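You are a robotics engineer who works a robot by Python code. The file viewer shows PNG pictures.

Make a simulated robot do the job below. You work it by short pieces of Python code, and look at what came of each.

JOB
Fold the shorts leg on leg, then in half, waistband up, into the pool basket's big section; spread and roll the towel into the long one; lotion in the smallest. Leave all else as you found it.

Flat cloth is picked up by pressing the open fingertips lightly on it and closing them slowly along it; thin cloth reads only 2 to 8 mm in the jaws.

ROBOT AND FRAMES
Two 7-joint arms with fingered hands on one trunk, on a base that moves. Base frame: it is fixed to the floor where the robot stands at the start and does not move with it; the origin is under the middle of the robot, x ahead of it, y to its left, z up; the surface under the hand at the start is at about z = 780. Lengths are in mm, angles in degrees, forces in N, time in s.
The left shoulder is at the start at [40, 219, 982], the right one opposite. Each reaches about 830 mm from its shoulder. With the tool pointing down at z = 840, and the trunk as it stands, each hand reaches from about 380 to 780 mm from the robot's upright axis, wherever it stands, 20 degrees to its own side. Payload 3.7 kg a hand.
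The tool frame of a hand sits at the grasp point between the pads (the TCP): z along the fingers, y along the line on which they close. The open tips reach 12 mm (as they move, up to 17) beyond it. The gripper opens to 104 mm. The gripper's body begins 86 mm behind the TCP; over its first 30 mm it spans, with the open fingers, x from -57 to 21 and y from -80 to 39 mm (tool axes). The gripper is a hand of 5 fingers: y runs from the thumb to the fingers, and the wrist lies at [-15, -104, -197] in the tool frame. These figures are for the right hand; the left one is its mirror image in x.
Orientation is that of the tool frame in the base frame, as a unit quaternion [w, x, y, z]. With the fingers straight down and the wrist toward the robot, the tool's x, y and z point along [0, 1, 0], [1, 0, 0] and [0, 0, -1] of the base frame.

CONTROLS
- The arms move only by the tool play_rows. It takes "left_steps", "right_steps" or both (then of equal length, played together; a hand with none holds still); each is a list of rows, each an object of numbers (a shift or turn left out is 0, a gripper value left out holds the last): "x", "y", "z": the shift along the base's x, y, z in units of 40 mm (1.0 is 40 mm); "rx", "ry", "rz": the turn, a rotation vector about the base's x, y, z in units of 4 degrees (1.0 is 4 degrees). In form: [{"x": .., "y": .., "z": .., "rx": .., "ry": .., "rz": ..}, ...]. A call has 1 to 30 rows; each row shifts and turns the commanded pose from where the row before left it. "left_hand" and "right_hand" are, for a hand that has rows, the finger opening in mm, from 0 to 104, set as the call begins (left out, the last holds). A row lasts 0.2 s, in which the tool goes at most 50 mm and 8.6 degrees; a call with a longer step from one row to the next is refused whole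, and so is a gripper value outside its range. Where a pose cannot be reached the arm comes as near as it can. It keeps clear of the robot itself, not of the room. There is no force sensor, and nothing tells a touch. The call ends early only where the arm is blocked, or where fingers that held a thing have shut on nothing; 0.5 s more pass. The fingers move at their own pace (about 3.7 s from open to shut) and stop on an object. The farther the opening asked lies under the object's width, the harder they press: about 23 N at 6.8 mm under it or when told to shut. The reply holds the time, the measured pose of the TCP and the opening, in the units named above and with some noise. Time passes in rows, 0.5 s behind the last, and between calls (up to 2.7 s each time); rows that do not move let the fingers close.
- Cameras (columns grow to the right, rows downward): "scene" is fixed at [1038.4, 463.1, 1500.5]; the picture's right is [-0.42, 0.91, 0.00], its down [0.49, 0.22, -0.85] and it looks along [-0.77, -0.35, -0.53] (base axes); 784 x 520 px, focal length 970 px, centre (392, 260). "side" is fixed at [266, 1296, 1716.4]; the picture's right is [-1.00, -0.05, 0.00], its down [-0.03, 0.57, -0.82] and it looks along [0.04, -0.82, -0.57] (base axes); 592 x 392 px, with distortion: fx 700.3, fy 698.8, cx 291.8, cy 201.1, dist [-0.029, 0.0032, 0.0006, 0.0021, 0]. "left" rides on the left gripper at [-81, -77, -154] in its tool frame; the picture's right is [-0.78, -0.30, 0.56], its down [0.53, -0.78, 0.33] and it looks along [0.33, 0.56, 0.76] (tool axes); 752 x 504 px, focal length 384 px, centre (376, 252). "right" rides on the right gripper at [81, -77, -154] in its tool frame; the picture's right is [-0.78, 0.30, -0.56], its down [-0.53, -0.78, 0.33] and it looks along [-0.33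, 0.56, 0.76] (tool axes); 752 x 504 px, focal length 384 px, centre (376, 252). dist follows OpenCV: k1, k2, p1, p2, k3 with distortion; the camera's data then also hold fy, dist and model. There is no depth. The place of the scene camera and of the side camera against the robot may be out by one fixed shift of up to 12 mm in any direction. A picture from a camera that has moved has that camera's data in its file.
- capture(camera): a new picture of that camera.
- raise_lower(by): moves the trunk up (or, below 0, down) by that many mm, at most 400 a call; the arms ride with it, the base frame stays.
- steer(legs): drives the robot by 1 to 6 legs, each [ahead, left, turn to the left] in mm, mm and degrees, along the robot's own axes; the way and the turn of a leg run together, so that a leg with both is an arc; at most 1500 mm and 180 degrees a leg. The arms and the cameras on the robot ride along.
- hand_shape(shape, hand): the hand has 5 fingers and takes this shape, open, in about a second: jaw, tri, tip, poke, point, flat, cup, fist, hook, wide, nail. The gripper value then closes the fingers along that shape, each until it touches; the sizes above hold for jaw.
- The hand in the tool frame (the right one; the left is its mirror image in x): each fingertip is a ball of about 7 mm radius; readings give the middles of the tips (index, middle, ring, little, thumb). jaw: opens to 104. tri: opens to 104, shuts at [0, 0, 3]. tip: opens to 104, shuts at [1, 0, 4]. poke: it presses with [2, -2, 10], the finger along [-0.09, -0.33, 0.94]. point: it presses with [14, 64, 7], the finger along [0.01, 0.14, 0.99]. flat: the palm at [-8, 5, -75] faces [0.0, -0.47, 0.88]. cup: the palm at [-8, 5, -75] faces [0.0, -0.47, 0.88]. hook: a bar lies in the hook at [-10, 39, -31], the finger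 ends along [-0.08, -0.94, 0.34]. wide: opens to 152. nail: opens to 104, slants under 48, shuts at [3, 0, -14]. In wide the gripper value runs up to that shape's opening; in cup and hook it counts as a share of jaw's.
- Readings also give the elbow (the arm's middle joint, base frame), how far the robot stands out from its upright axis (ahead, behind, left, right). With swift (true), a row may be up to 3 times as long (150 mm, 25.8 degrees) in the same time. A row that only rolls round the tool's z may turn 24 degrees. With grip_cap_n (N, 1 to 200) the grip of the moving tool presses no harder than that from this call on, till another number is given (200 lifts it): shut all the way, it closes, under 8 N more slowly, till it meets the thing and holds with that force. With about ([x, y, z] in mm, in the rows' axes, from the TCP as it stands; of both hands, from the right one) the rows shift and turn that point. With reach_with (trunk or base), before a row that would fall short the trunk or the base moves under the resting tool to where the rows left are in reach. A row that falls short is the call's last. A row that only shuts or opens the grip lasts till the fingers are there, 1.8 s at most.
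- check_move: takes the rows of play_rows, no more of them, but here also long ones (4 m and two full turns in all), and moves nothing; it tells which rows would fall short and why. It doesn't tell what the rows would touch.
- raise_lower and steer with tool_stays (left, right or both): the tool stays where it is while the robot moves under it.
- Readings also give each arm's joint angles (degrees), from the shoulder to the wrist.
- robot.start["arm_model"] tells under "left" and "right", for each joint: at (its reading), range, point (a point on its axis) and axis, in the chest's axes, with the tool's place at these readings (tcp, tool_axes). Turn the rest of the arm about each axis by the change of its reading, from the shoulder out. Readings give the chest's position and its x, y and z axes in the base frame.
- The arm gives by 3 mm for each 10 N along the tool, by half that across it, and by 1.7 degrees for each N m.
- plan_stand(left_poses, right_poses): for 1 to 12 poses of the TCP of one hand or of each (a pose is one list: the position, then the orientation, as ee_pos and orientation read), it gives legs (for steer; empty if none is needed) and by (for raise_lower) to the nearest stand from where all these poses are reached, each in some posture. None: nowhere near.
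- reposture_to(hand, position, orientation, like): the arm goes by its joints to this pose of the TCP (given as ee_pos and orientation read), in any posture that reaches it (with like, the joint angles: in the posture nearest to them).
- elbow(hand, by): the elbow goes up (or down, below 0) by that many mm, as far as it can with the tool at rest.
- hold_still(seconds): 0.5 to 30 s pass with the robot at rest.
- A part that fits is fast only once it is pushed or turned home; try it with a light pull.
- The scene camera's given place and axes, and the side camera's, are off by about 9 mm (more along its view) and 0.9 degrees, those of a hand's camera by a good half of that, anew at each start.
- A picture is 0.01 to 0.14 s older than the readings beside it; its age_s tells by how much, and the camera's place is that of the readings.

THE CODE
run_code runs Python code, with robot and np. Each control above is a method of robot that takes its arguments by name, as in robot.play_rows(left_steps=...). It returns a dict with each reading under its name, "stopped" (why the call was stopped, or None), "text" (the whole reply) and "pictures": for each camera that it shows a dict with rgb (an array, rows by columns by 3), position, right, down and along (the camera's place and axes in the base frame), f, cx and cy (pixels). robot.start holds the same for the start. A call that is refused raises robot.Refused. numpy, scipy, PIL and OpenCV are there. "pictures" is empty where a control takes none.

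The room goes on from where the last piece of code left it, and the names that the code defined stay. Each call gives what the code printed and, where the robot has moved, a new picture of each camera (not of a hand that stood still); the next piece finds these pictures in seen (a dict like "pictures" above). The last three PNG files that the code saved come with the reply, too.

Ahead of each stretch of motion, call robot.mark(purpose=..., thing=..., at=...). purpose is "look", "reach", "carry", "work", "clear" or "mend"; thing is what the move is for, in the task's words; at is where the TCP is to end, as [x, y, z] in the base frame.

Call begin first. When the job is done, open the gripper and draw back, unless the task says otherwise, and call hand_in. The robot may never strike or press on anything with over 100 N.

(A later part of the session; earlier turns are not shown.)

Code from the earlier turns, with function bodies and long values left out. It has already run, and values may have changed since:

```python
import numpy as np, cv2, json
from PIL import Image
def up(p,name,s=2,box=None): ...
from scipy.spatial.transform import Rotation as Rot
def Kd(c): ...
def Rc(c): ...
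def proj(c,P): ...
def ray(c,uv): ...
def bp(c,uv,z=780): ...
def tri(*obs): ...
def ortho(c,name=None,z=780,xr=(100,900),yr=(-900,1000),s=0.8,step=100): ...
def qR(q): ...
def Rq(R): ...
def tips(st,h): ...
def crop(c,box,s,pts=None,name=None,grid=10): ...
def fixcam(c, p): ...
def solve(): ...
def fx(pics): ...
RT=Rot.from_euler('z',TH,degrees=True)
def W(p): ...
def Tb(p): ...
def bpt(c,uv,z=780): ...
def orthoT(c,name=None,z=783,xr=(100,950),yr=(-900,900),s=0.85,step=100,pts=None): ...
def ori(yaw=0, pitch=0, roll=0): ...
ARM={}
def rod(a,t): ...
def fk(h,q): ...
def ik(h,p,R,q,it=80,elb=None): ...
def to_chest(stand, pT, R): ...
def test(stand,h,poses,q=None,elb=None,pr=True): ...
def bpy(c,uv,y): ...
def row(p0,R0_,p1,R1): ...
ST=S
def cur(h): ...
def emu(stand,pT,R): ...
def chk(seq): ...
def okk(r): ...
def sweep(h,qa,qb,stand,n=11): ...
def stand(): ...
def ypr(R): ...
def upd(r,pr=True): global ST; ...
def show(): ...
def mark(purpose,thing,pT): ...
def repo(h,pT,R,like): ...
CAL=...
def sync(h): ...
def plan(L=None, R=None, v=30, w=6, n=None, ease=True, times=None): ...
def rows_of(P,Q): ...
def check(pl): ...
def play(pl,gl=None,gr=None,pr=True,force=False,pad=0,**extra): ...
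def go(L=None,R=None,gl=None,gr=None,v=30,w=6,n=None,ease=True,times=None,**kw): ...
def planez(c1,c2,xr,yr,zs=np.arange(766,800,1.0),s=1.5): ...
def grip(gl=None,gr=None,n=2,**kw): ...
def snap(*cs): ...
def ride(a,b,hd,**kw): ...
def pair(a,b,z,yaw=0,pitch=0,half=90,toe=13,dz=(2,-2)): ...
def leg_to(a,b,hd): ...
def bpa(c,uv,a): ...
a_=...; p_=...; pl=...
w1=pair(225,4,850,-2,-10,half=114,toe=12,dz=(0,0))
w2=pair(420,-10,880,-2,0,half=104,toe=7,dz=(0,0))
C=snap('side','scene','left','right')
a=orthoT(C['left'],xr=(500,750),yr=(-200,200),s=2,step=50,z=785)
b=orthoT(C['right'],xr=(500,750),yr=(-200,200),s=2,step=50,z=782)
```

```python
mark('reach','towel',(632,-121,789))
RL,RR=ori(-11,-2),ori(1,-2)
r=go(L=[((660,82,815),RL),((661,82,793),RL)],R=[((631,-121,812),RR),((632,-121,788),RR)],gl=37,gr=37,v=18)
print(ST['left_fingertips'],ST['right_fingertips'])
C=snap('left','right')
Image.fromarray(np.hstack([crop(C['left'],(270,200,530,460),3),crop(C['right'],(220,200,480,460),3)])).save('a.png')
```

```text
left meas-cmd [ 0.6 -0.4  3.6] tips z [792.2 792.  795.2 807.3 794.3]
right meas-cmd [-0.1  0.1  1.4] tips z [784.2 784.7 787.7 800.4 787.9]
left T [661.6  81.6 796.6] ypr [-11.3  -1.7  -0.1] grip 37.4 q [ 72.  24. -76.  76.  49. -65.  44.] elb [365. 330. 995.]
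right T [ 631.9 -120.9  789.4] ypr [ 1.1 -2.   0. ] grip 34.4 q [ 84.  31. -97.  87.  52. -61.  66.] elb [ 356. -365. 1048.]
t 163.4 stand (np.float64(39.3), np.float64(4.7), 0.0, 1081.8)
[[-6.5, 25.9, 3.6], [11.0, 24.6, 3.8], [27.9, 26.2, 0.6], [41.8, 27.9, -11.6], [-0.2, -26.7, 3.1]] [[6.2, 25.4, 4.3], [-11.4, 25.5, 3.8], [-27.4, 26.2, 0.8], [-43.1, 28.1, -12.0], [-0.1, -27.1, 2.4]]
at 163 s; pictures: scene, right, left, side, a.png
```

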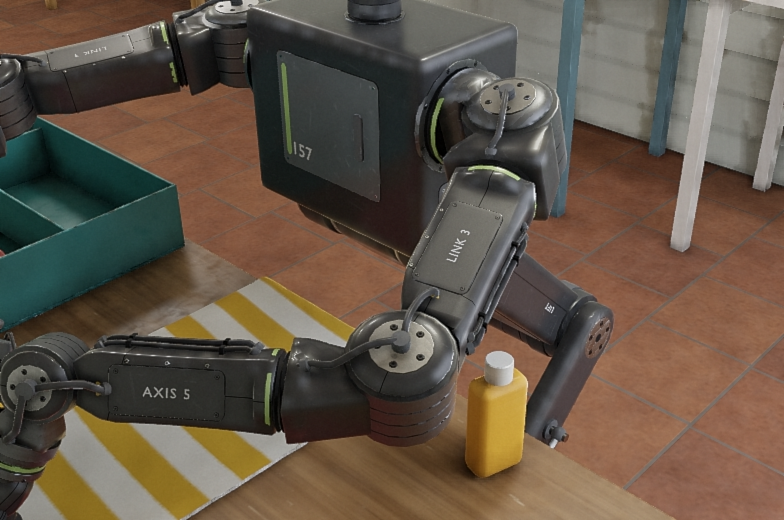

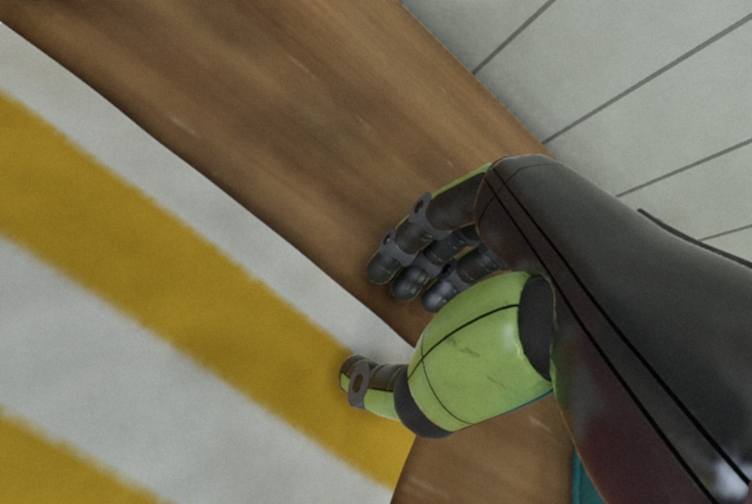

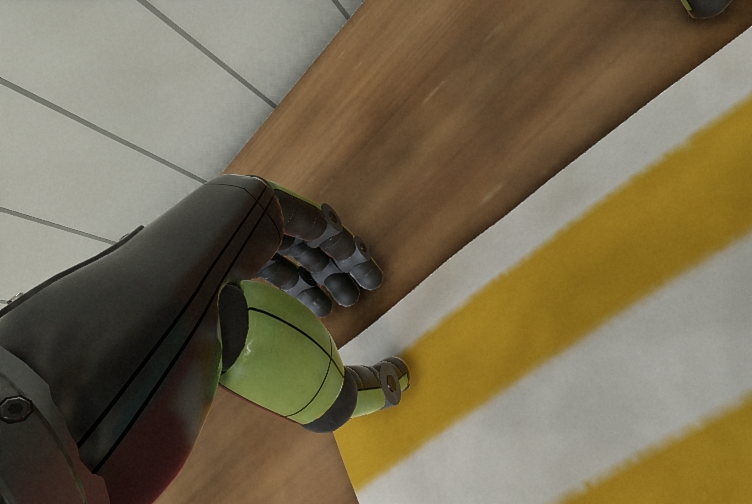

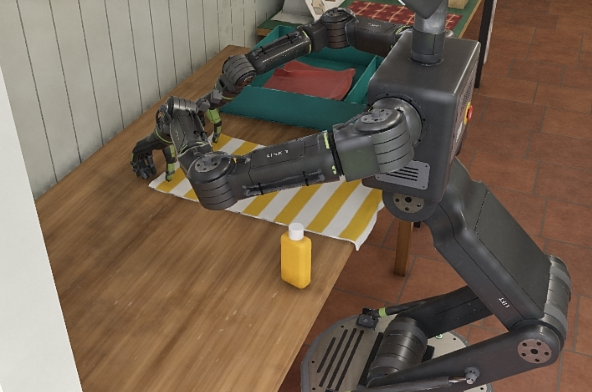

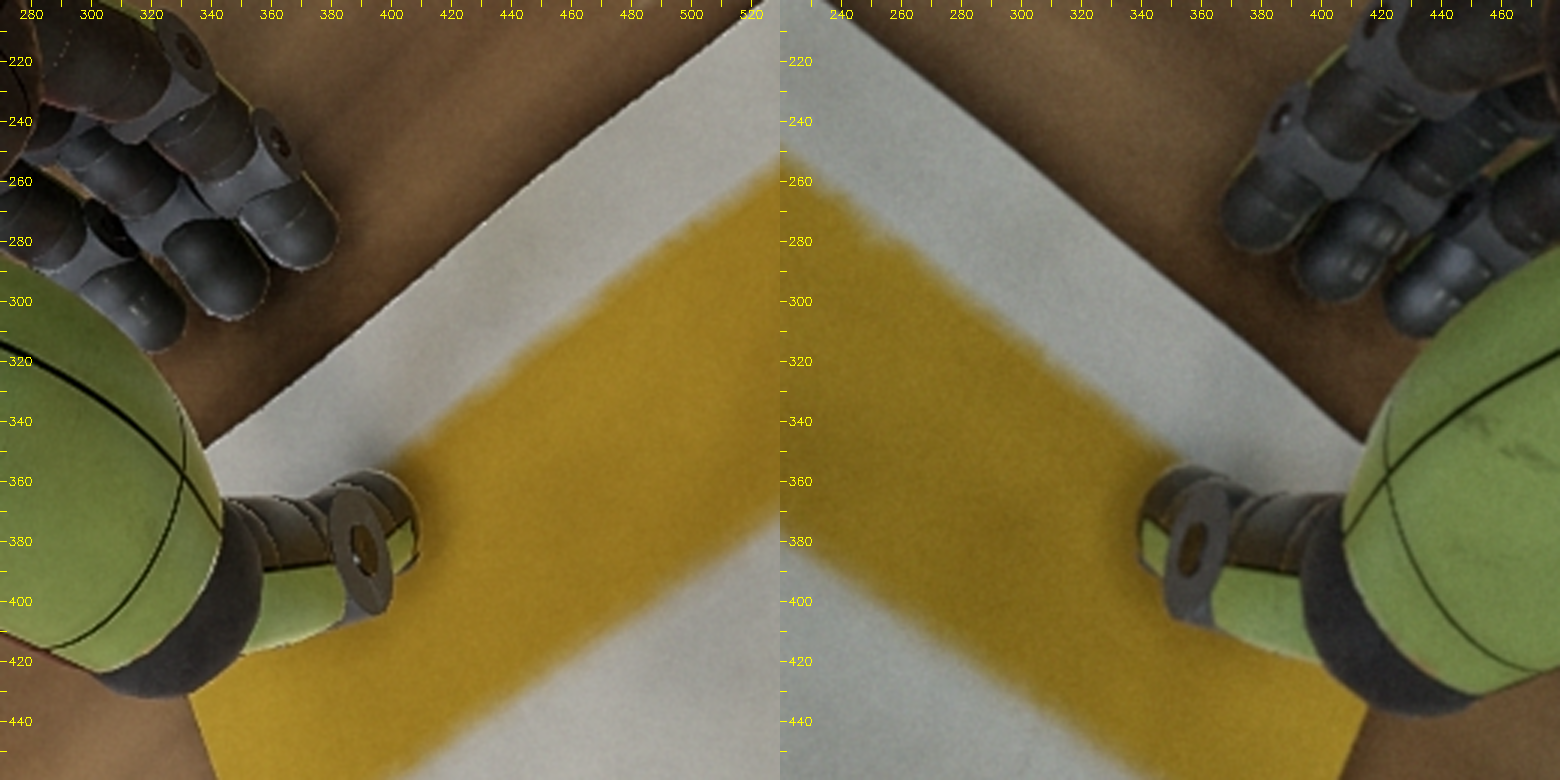

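```python
mark('work','towel',(632,-121,787))
r=go(L=[((661,82,793.5),None)],R=[((632,-121,787),None)],gl=0,gr=0,n=1,pad=8)
print(ST['left_fingertips'],ST['right_fingertips'])
C=snap('left','right')
Image.fromarray(np.hstack([crop(C['left'],(270,200,530,460),3),crop(C['right'],(220,200,480,460),3)])).save('a.png')
```

```text
left meas-cmd [ 0.4 -1.9  2.6] tips z [793.  791.9 794.7 806.8 796.8]
right meas-cmd [0.6 1.  2. ] tips z [784.8 788.3 787.7 800.3 788.6]
left T [661.4  80.1 796.1] ypr [-11.4  -1.8  -0.3] grip 0.0 q [ 72.  23. -76.  76.  49. -65.  44.] elb [365. 329. 994.]
right T [ 632.6 -120.   789. ] ypr [ 1.2 -1.8  0.2] grip 0.0 q [ 83.  31. -97.  87.  52. -61.  66.] elb [ 356. -365. 1047.]
t 165.7 stand (np.float64(39.3), np.float64(4.7), 0.0, 1081.7)
[[-5.2, -0.1, 3.1], [11.1, 1.1, 4.1], [28.6, 0.0, 1.2], [43.6, 1.5, -11.0], [-2.9, -7.2, -0.5]] [[6.5, 2.0, 4.2], [-10.3, -5.1, 0.8], [-26.7, -0.8, 1.2], [-42.7, 1.4, -11.5], [-1.2, -7.7, 0.6]]
at 166 s; pictures: scene, right, left, side, a.png
```

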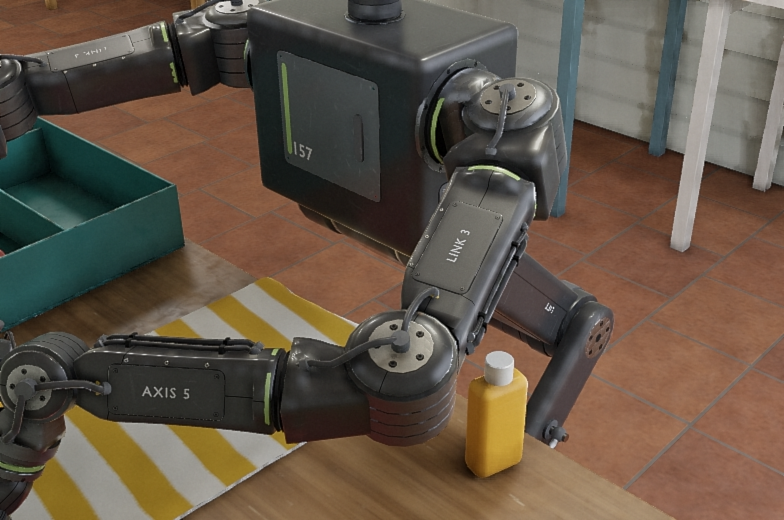

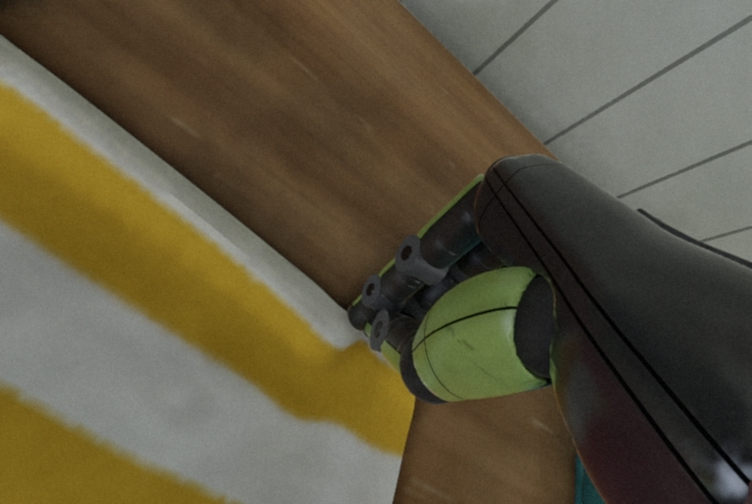

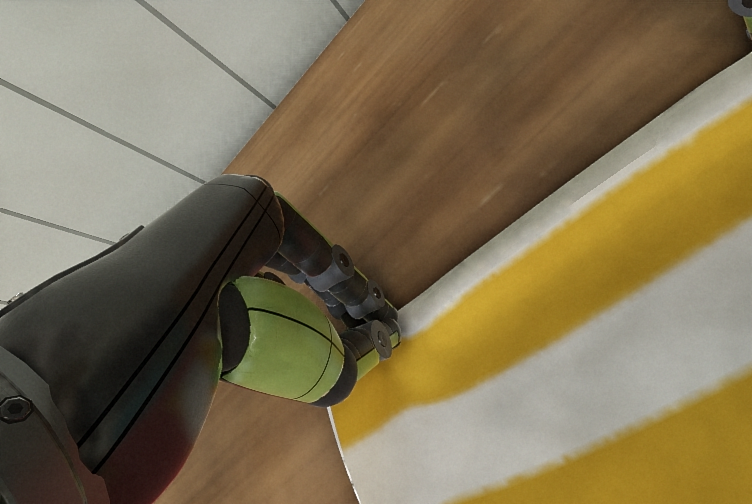

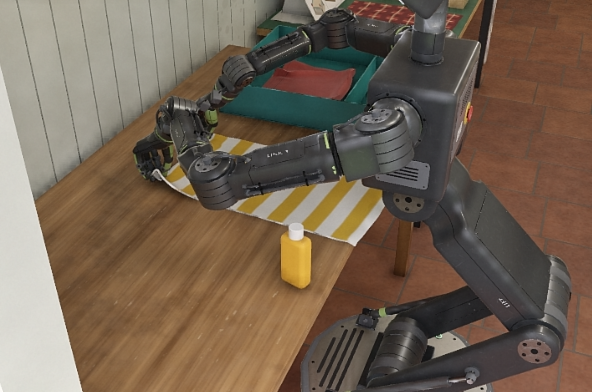

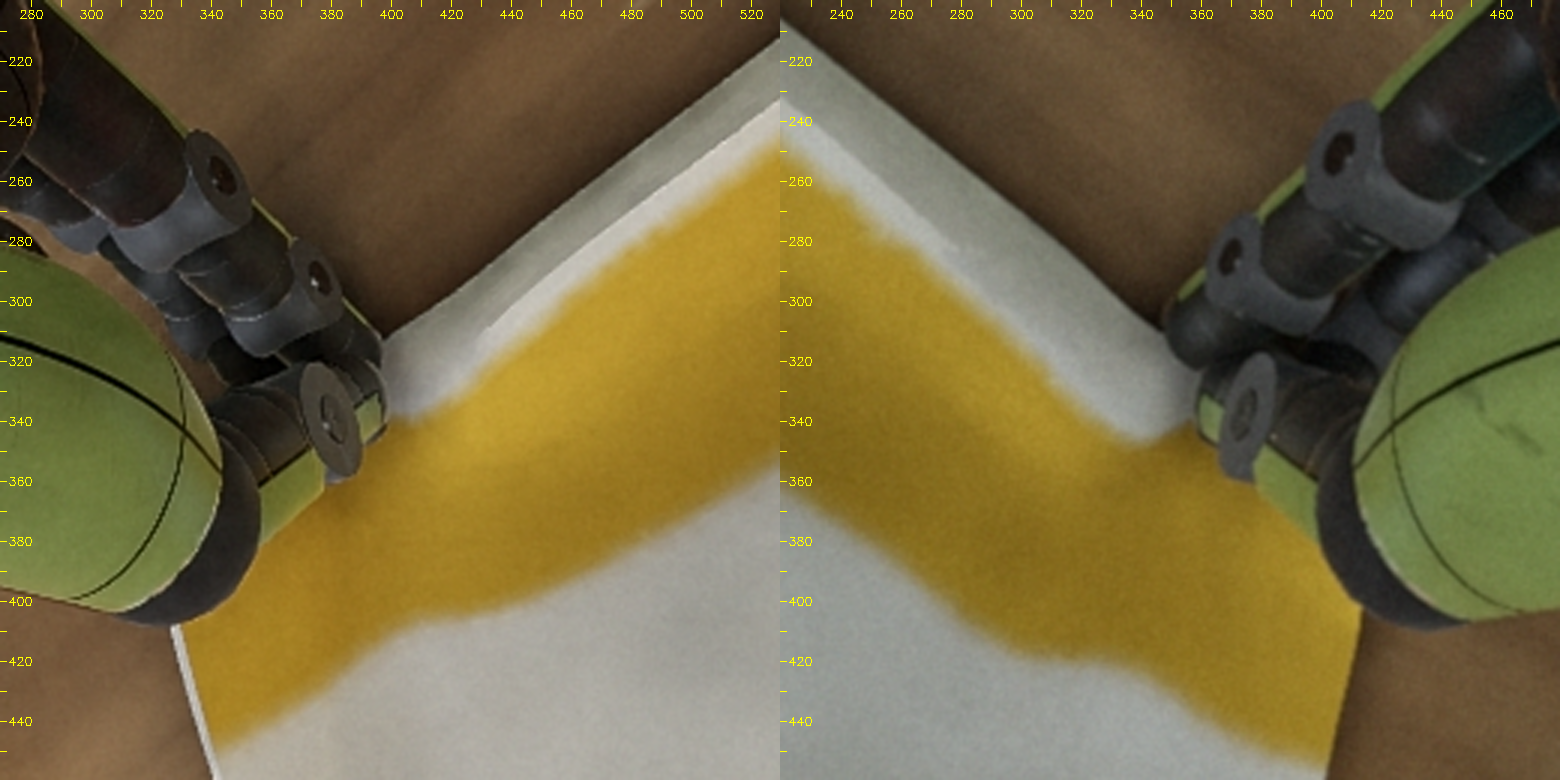

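```python
mark('work','towel',(715,-112,800))
r=go(L=[((668,83,805),None),((727,92,807),ori(-7,0))],R=[((641,-120,798),None),((713,-112,800),ori(5,0))],v=14)
print(ST['left_fingertips'],ST['right_fingertips'])
C=snap('left','right','side')
Image.fromarray(np.hstack([crop(C['left'],(270,200,530,460),3),crop(C['right'],(220,200,480,460),3)])).save('a.png')
crop(C['side'],(100,110,400,260),5,None,'b.png')
```

```text
left meas-cmd [ 0.8 -0.  -0.8] tips z [801.4 801.2 805.1 817.3 805.2]
right meas-cmd [ 0.5 -0.4 -1.3] tips z [794.7 794.  797.8 810.8 796.4]
left T [727.8  92.  806.2] ypr [-7.1  0.2  0.1] grip 0.0 q [ 76.  16. -76.  56.  51. -59.  38.] elb [ 382.  288. 1010.]
right T [ 713.5 -112.4  798.7] ypr [ 5.  -0.   0.2] grip 0.0 q [ 83.  21. -94.  62.  60. -53.  47.] elb [ 377. -313. 1043.]
t 169.2 stand (np.float64(39.3), np.float64(4.7), 0.0, 1081.1)
[[-7.1, 0.6, 4.8], [8.4, 1.7, 5.0], [28.6, 0.0, 1.2], [43.6, 1.5, -11.0], [-4.2, -8.2, 1.0]] [[7.0, 3.8, 4.0], [-11.0, 3.8, 4.7], [-26.3, 4.1, 0.8], [-42.9, 5.1, -12.2], [-1.2, -7.5, 2.3]]
at 169 s; pictures: scene, right, left, side, a.png, b.png
```

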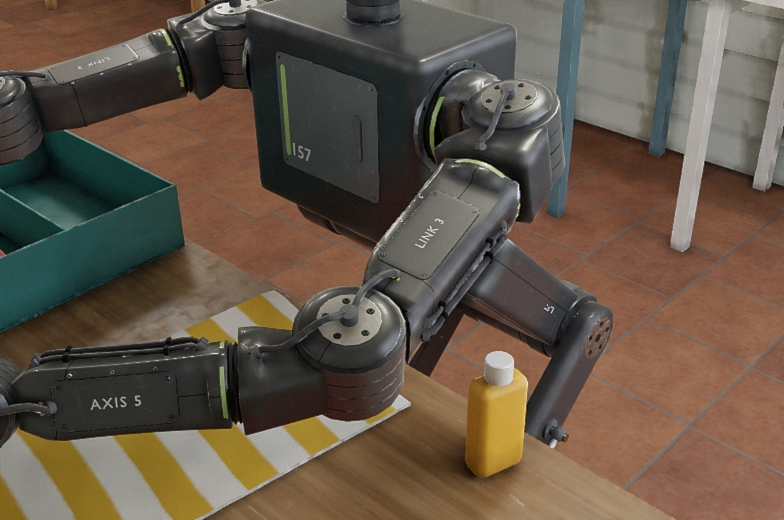

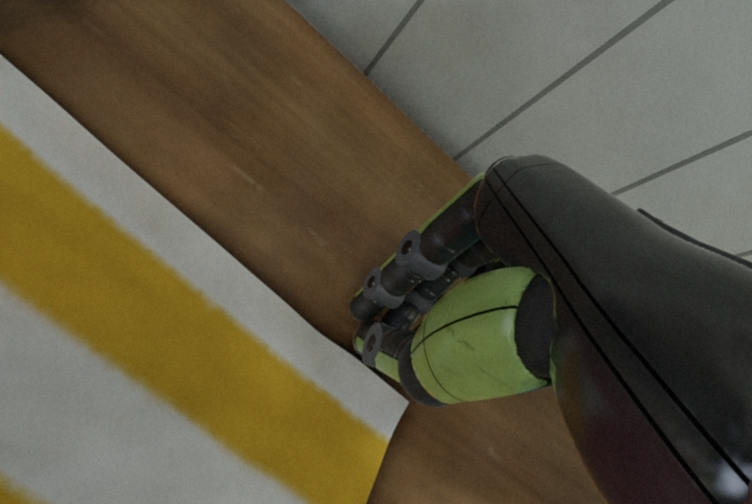

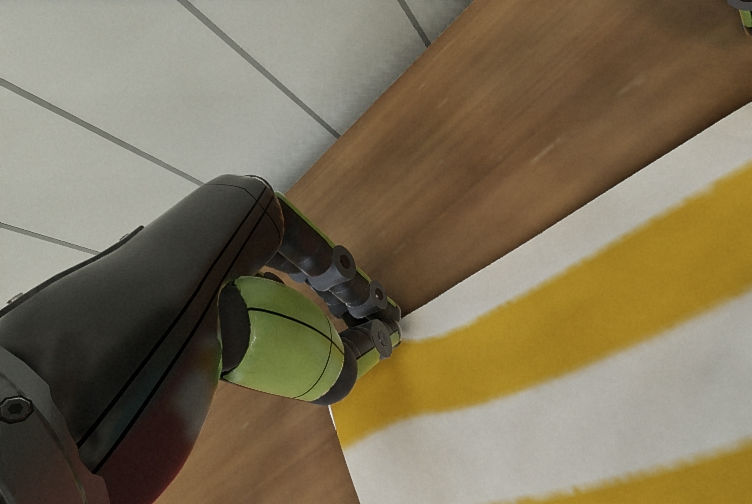

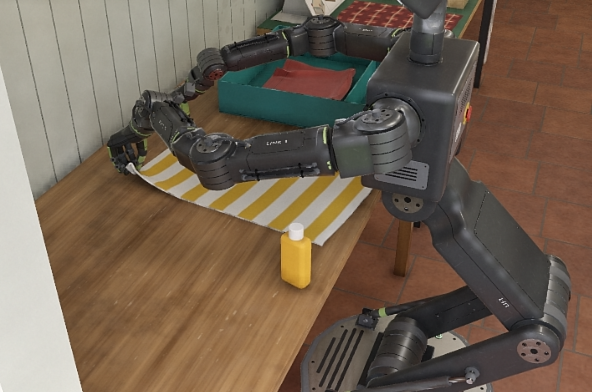

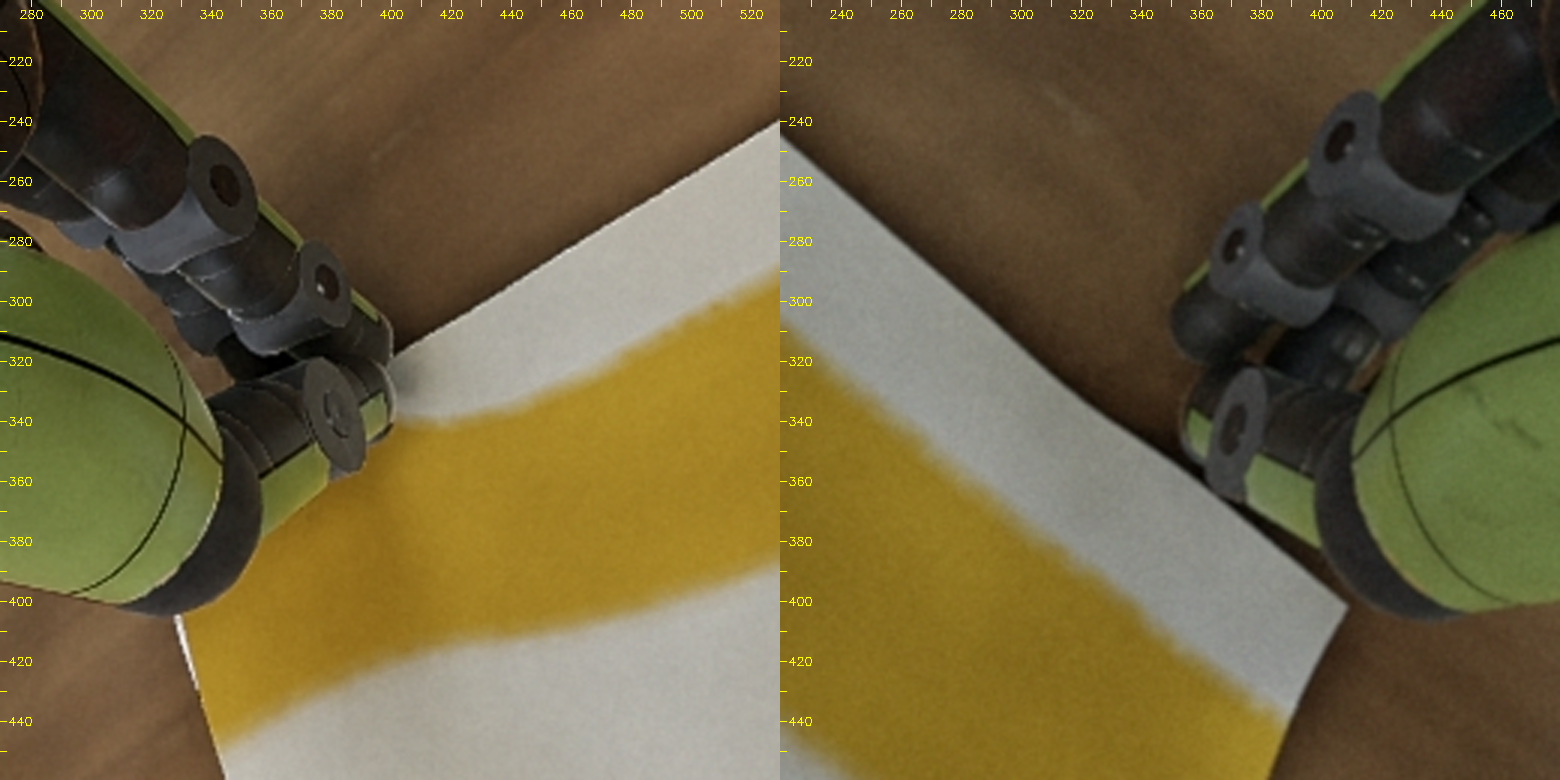

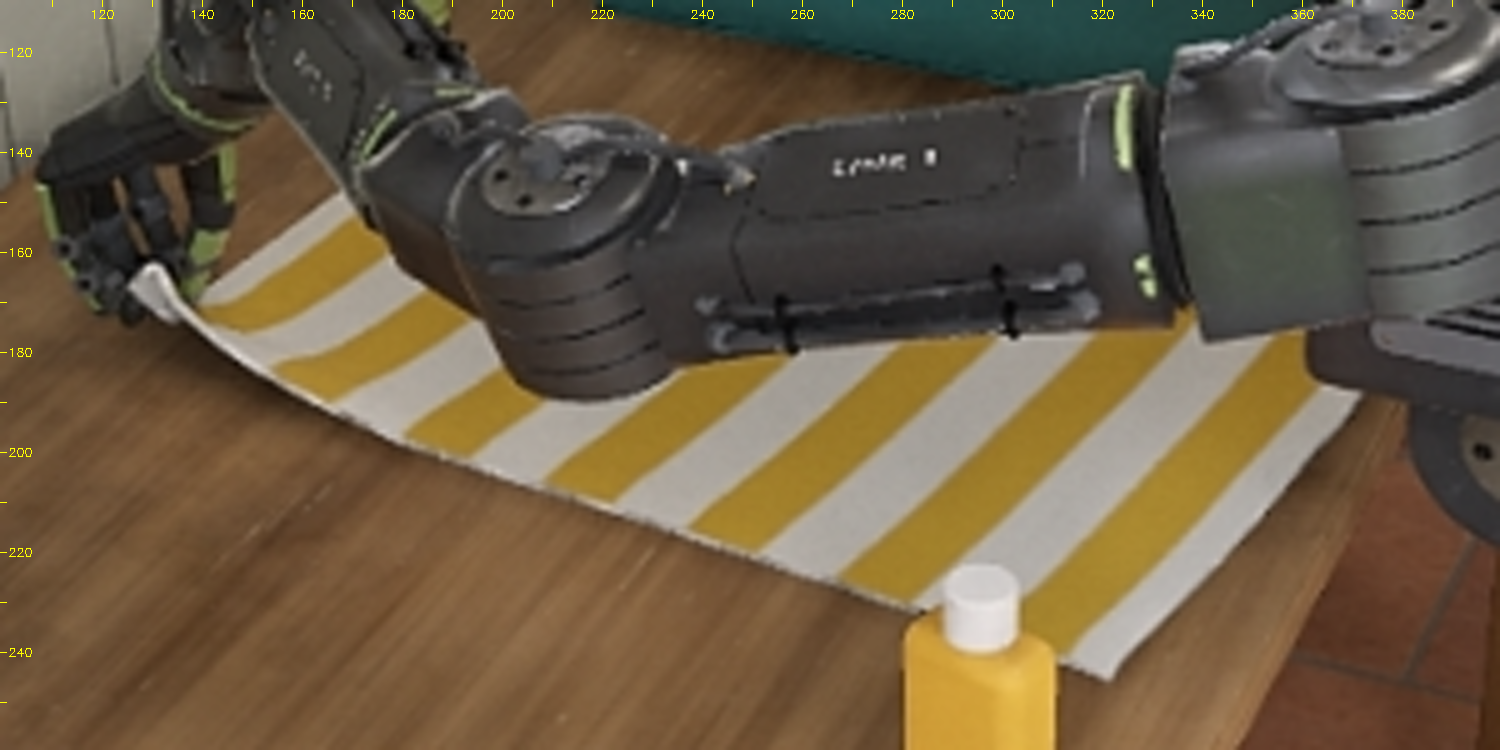

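```python
for uv in[(240,258),(300,315),(350,355),(408,402)]: print(bpt(C['right'],uv,782))
e=bpt(C['right'],(335,343),782);print(e)
mark('mend','towel',(e[0]-17,-112,786))
tg=np.array([e[0]-17,-112,786.]);RR=ori(2,-2)
r=go(R=[(tg+[8,0,24],RR),(tg+[0,0,18],RR)],gr=46,n=7,pr=False)
r=go(R=[(tg,RR)],n=3)
C=snap('right');a=crop(C['right'],(220,200,480,460),3)
mark('work','towel',tg)
grip(gr=0,n=3)
print(ST['right_fingertips'])
C=snap('right')
Image.fromarray(np.hstack([a,crop(C['right'],(220,200,480,460),3)])).save('a.png')
```

```text
[708.1 -47.6 782. ]
[702.1 -84.2 782. ]
[ 699.8 -115.4  782. ]
[ 696.7 -155.1  782. ]
[ 700.5 -105.8  782. ]
right meas-cmd [ 0.6 -0.6  2.8] tips z [784.  784.1 787.8 800.5 786.6]
left T [727.3  92.2 807.1] ypr [-7.1  0.3  0.1] grip 0.0 q [ 76.  16. -76.  56.  51. -59.  38.] elb [ 381.  288. 1011.]
right T [ 684.1 -112.6  788.8] ypr [ 2.3 -2.  -0.2] grip 45.5 q [ 83.  24. -95.  70.  58. -57.  55.] elb [ 372. -326. 1044.]
t 171.9 stand (np.float64(39.3), np.float64(4.7), 0.0, 1083.8)
left T [727.5  92.2 806.8] ypr [-7.1  0.3  0.1] grip 0.0 q [ 76.  16. -76.  56.  51. -59.  38.] elb [ 381.  287. 1011.]
right T [ 683.3 -111.6  788.3] ypr [ 2.3 -2.1 -0.1] grip 0.0 q [ 82.  24. -95.  70.  58. -57.  55.] elb [ 372. -326. 1044.]
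t 175.2 stand (np.float64(39.3), np.float64(4.7), 0.0, 1083.8)
[[5.9, 1.0, 3.8], [-12.9, -0.4, 4.1], [-28.3, 0.2, 1.5], [-42.5, 1.0, -11.9], [-0.2, -13.7, 2.4]]
at 175 s; pictures: scene, right, side, a.png
```

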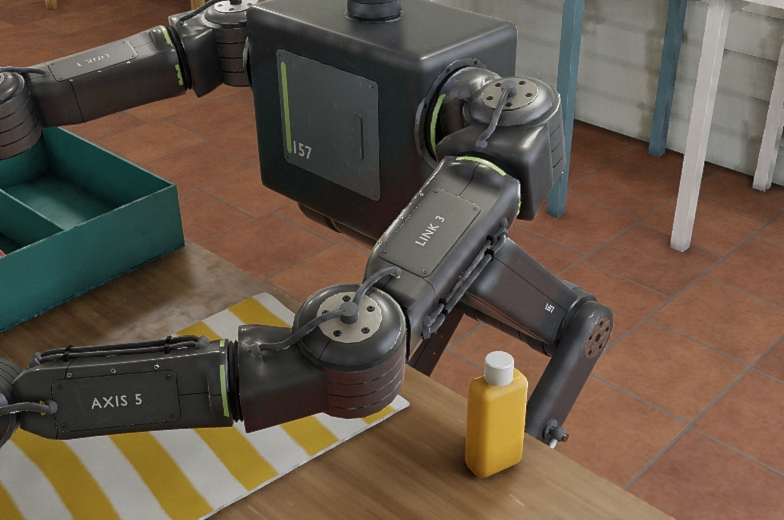

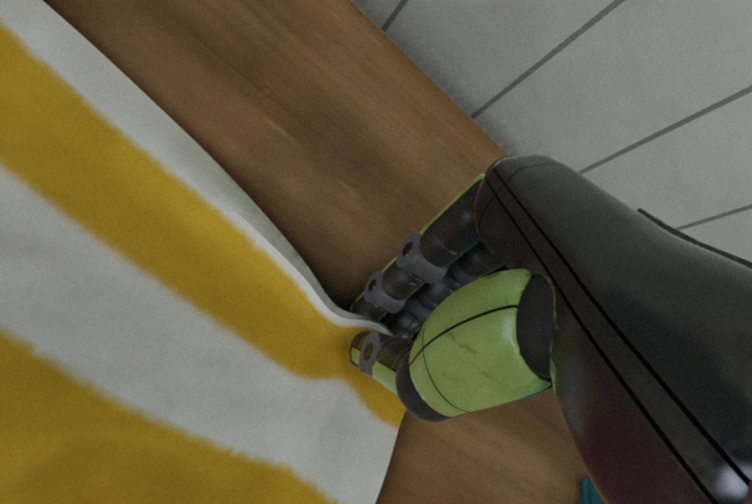

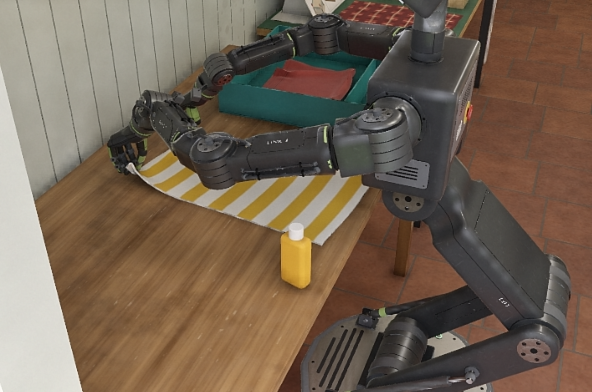

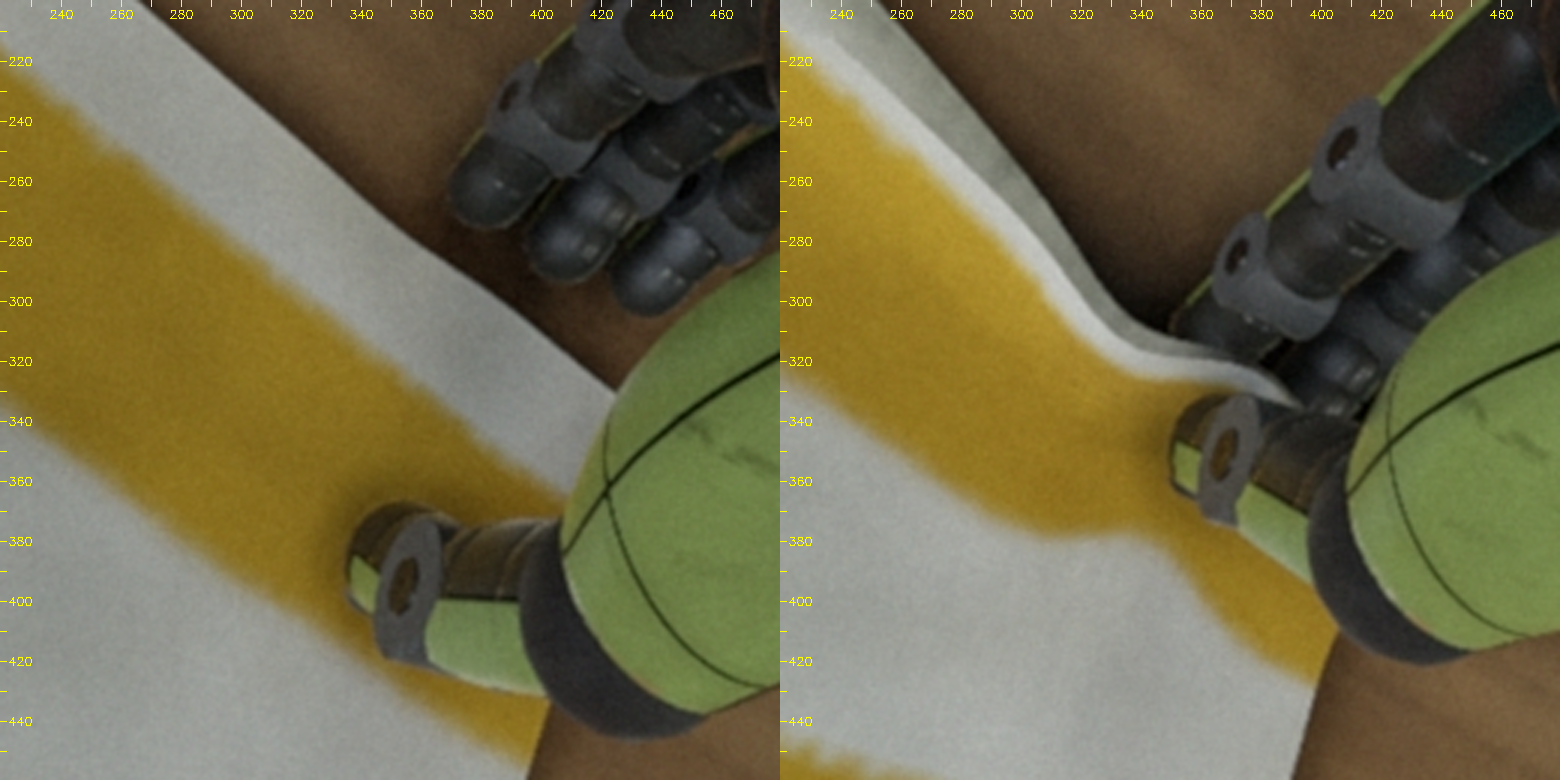

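```python
def ik_min(h,p,R,q,it=30):
    A=ARM[h];q=np.array(q,float)
    for k in range(it):
        t,Rr,pts,axs=fk(h,q); e=np.concatenate([p-t,200*Rot.from_matrix(R@Rr.T).as_rotvec()])
        if np.linalg.norm(e)<0.3: break
        J=np.vstack([np.cross(axs,t-pts).T,200*axs.T]); q=np.clip(q+np.degrees(J.T@np.linalg.solve(J@J.T+50*np.eye(6),e)),A['rng'][:,0],A['rng'][:,1])
    return q,fk(h,q)[2]
def d_lotion(P):
    r=np.maximum(np.hypot(P[:,0]-214,P[:,1]-315)-36,0);dz=np.maximum(P[:,2]-920,0);return np.hypot(r,dz)
def d_basket(P):
    lo=np.array([165,-765,780]);hi=np.array([685,-288,881]);return np.linalg.norm(np.maximum(np.maximum(lo-P,P-hi),0),axis=1)
def clear(pl,st=None,q0=None,pr=True):
    st=st or stand();Rb=Rot.from_euler('z',st[2],degrees=True);out={}
    for h,(P,Q) in pl.items():
        q=ST[h+'_joint angles'] if q0 is None else q0[h];best=dict(lotion=1e9,basket=1e9,table=1e9)
        for i in range(len(P)):
            p,Rm=to_chest(st,P[i],Q[i]);q,pts=ik_min(h,p,Rm,q);pts=Rb.apply(pts)+[st[0],st[1],st[3]]
            sg=1 if h=='right' else -1
            cam=P[i]+(RT.inv()*Q[i]).apply([81*sg,-77,-154])
            u=np.linspace(0,1,12)[:,None]
            X=np.vstack([pts[1]+u*(pts[3]-pts[1]),pts[3]+u*(pts[5]-pts[3]),pts[3:4],pts[5:6],cam[None]]);rad=np.array([52]*12+[48]*12+[75,58,30.])
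            best['lotion']=min(best['lotion'],(d_lotion(X)-rad).min());best['basket']=min(best['basket'],(d_basket(X)-rad).min());best['table']=min(best['table'],(X[:,2]-781-rad).min())
        out[h]=q
        if pr: print(h,{k:round(float(v)) for k,v in best.items()},'end elbow',pts[3].round(0),'q',q.round(0))
    return out
def two(a,z,pitch=0,da=21,bL=92,bR=-112,toe=6,yaw=0):
    # z above the table, each hand in its own frame
    Rp=RT*Rot.from_euler('z',yaw,degrees=True)*Rot.from_euler('y',-pitch,degrees=True)*RT.inv()
    return (np.array([a+da,bL,785+z]),Rp*ori(-toe)),(np.array([a,bR,777.5+z]),Rp*ori(toe))
def plan2(ws,**kw): return plan(L=[w[0] for w in ws],R=[w[1] for w in ws],**kw)
mark('work','towel',(726,-112,795))
r=play(plan2([two(700,18,da=30),two(726,17)],v=12))
print(ST['left_fingertips'],ST['right_fingertips'])
fold1=plan2([two(716,45,12),two(690,60,26),two(662,48,36),two(648,32,40)],v=14,w=5)
print(check(fold1));clear(fold1)
C=snap('side','scene')
a=orthoT(C['side'],xr=(100,800),yr=(-250,250),s=1.5,step=50);b=orthoT(C['scene'],xr=(100,800),yr=(-250,250),s=1.5,step=50)
Image.fromarray(np.hstack([a,b])).save('o1.png')
```

```text
left meas-cmd [ 0.   0.  -0.5] tips z [796.7 796.5 800.3 812.5 799.8]
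right meas-cmd [ 0.1 -0.4 -1.2] tips z [789.5 789.3 792.  805.4 790.9]
left T [747.   92.  801.5] ypr [-6.3  0.1 -0.1] grip 0.0 q [ 76.  11. -75.  46.  52. -56.  33.] elb [ 386.  263. 1013.]
right T [ 726.1 -112.4  793.3] ypr [ 5.8  0.  -0.3] grip 0.0 q [ 82.  19. -93.  57.  62. -51.  43.] elb [ 380. -300. 1040.]
t 177.3 stand (np.float64(39.3), np.float64(4.7), 0.0, 1083.7)
[[-7.1, 0.6, 4.8], [8.4, 1.7, 5.0], [28.6, 0.0, 1.2], [43.6, 1.5, -11.0], [-4.6, -6.4, 1.7]] [[5.9, 1.0, 3.8], [-12.9, -0.4, 4.1], [-28.3, 0.2, 1.5], [-42.5, 1.0, -11.9], [-0.2, -13.7, 2.4]]
(True, 'every row is in reach')
left {'lotion': 2, 'basket': 277, 'table': 63} end elbow [318. 370. 937.] q [ 57.  31. -80.  96. -16. -59.  84.]
right {'lotion': 380, 'basket': 12, 'table': 56} end elbow [ 322. -392.  978.] q [ 67.  37. -96. 102. -15. -62.  96.]
at 177 s; pictures: scene, right, left, side, o1.png
```

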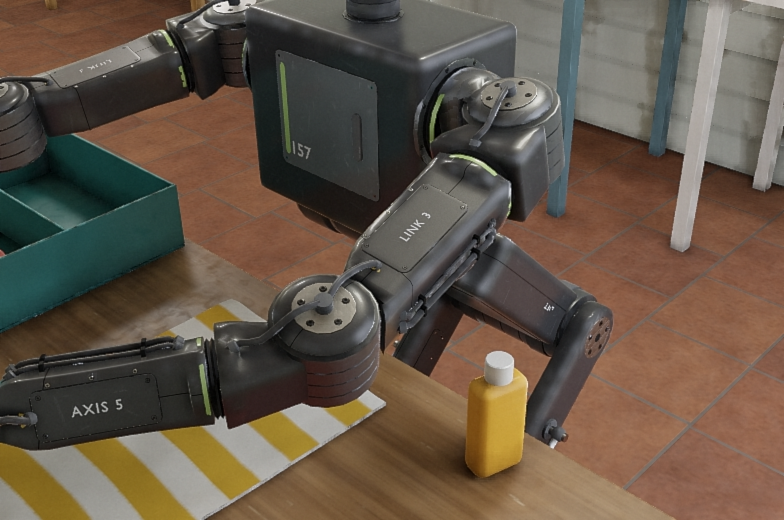

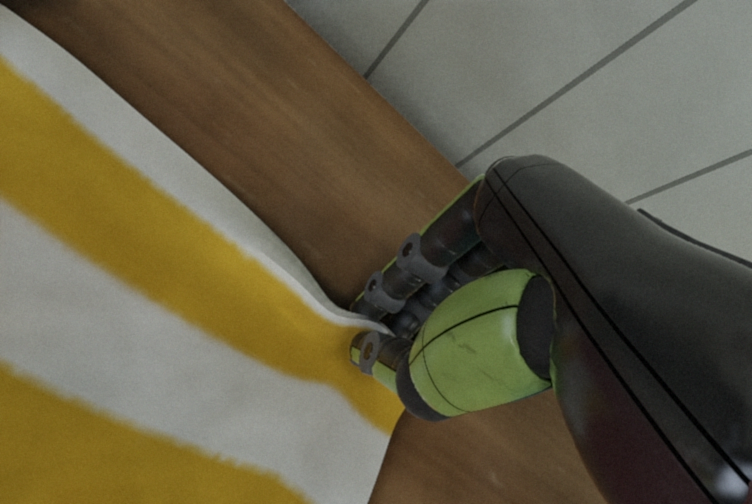

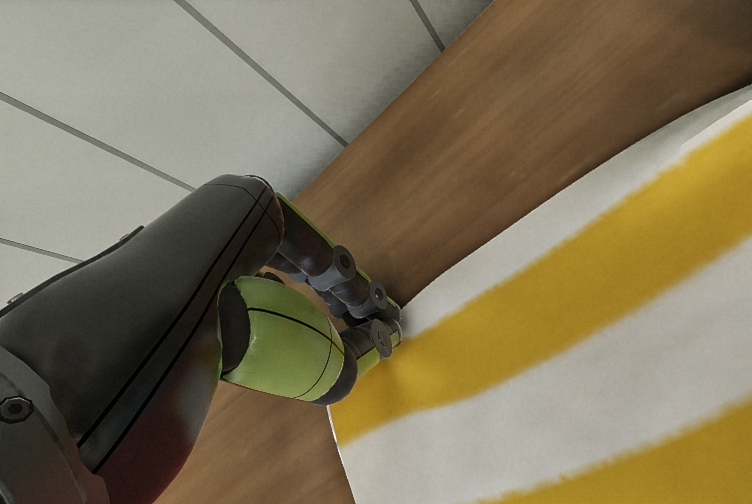

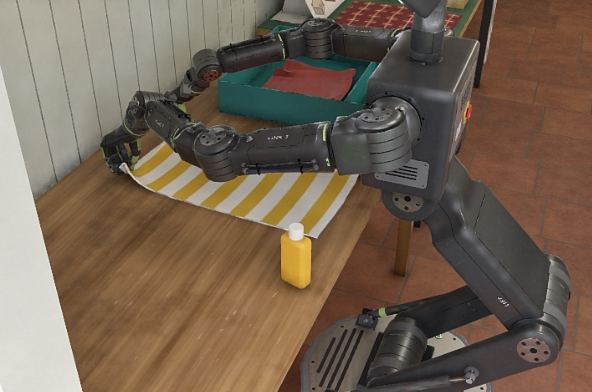

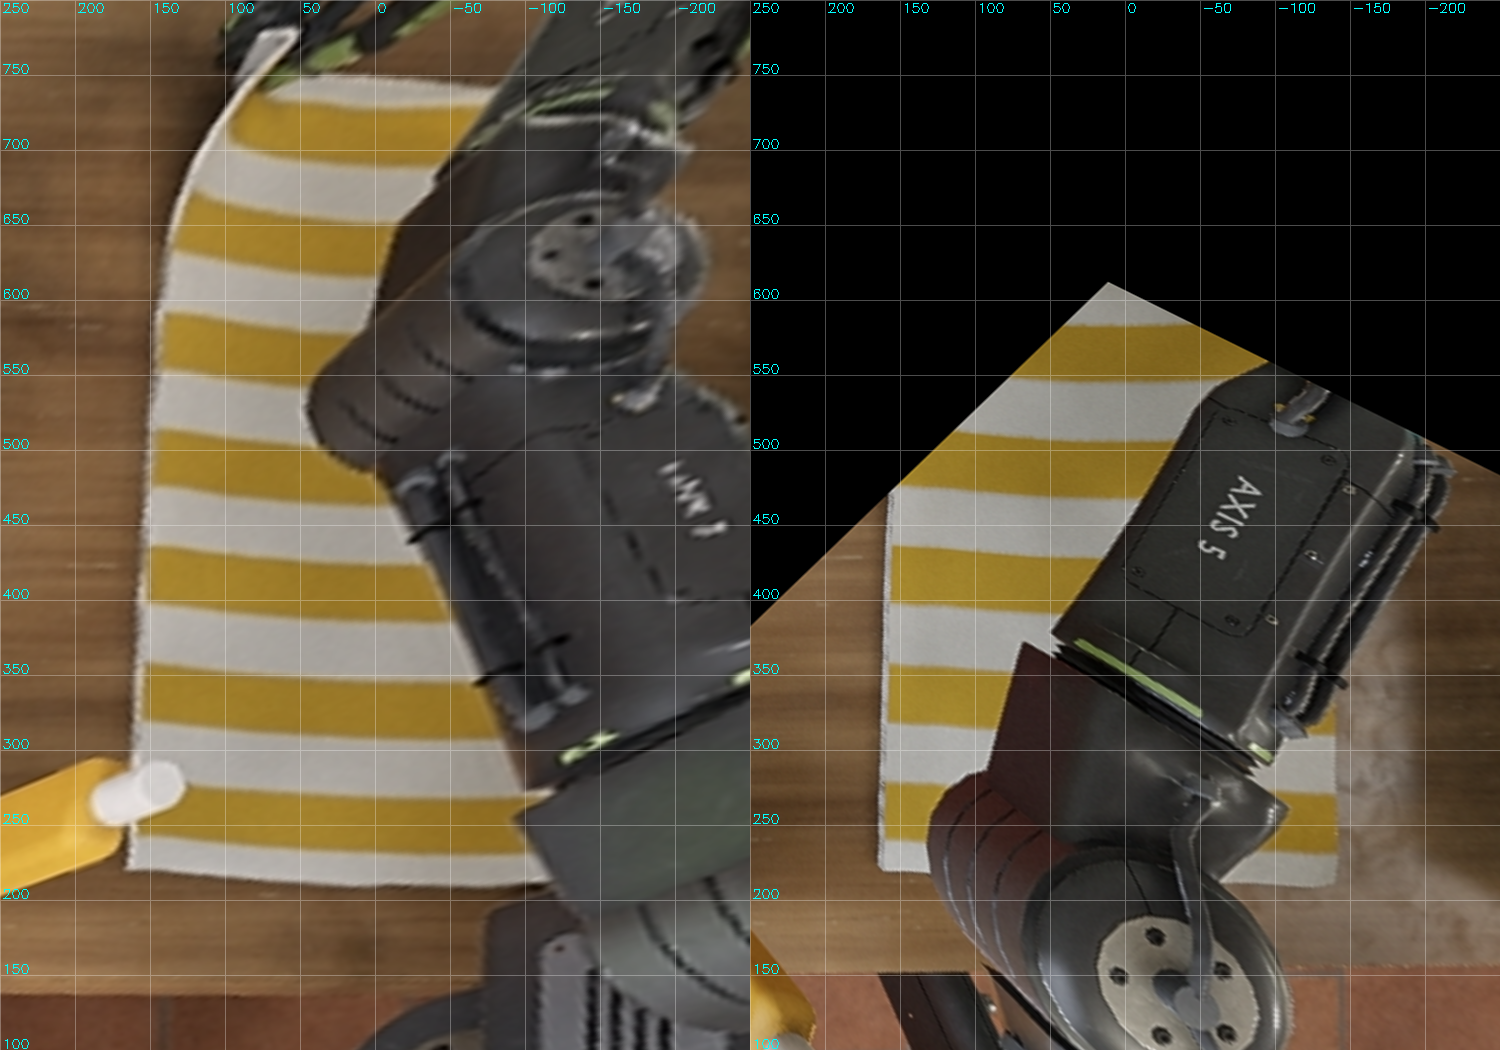

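```python
mark('work','towel',(648,-112,810))
upd(robot.elbow(hand='left',by=70),False);upd(robot.elbow(hand='right',by=50))
fold1=plan2([two(716,45,12),two(690,60,26),two(662,48,36),two(648,33,40)],v=14,w=5)
print(check(fold1));clear(fold1)
```

```text
left T [747.2  92.2 801.9] ypr [-5.9  0.4 -0.1] grip 0.0 q [  92.   10. -117.   46.   85.  -41.   42.] elb [ 395.  257. 1083.]
right T [ 726.7 -112.2  793.7] ypr [ 6.1 -0.1 -0.2] grip 0.0 q [  94.   15. -120.   56.   82.  -39.   48.] elb [ 388. -284. 1095.]
t 180.1 stand (np.float64(39.3), np.float64(4.7), 0.0, 1082.2)
(True, 'every row is in reach')
left {'lotion': 104, 'basket': 277, 'table': 64} end elbow [ 374.  342. 1071.] q [  90.   25. -125.   96.   -5.  -65.  118.]
right {'lotion': 380, 'basket': 51, 'table': 57} end elbow [ 358. -367. 1058.] q [  87.   31. -123.  102.  -10.  -67.  116.]
at 180 s; pictures: scene, side
```

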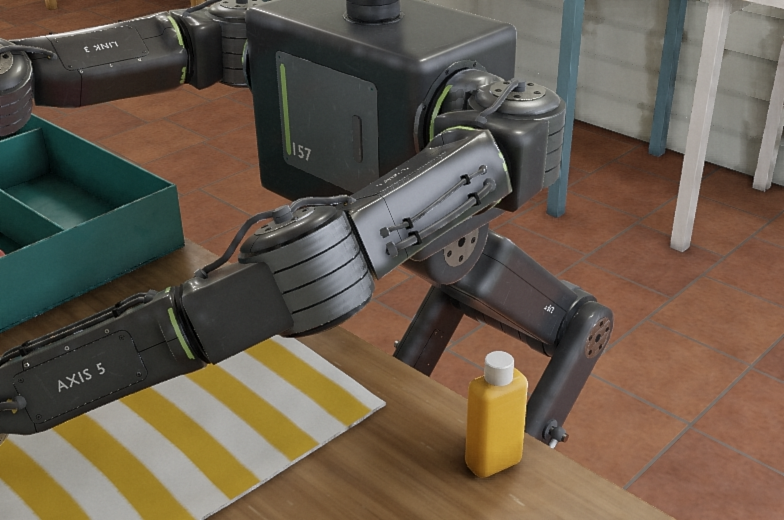

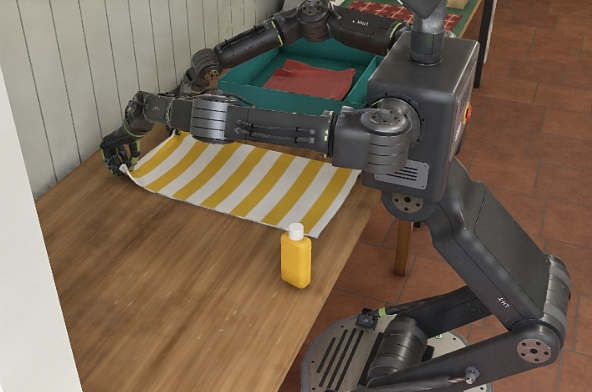

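```python
def views(box=(90,120,230,220)):
    ims=[robot.capture(camera='side')['pictures']['side'] for i in range(4)]
    c=fixcam(ims[-1],CAL['side']);c['rgb']=np.mean([i['rgb'] for i in ims],0).round().astype(np.uint8)
    crop(c,box,int(1400/(box[2]-box[0])),None,'s.png');return c
r=play(fold1)
sd=views()
```

```text
left meas-cmd [-0.   0.   0.5] tips z [814.7 816.3 819.5 830.8 812.8]
right meas-cmd [-0.2 -0.4 -0.2] tips z [807.8 808.3 811.1 822.9 800.8]
left T [669.   92.  818.5] ypr [-4.5 40.   3.8] grip 0.0 q [  86.   27. -120.   97.   -7.  -66.  114.] elb [ 368.  351. 1056.]
right T [ 647.8 -112.4  810.3] ypr [ 4.7 39.5 -3.8] grip 0.0 q [  85.   32. -120.  102.  -10.  -66.  114.] elb [ 352. -373. 1050.]
t 183.2 stand (np.float64(39.3), np.float64(4.7), 0.0, 1083.6)
at 183 s; pictures: scene, right, left, side, s.png
```

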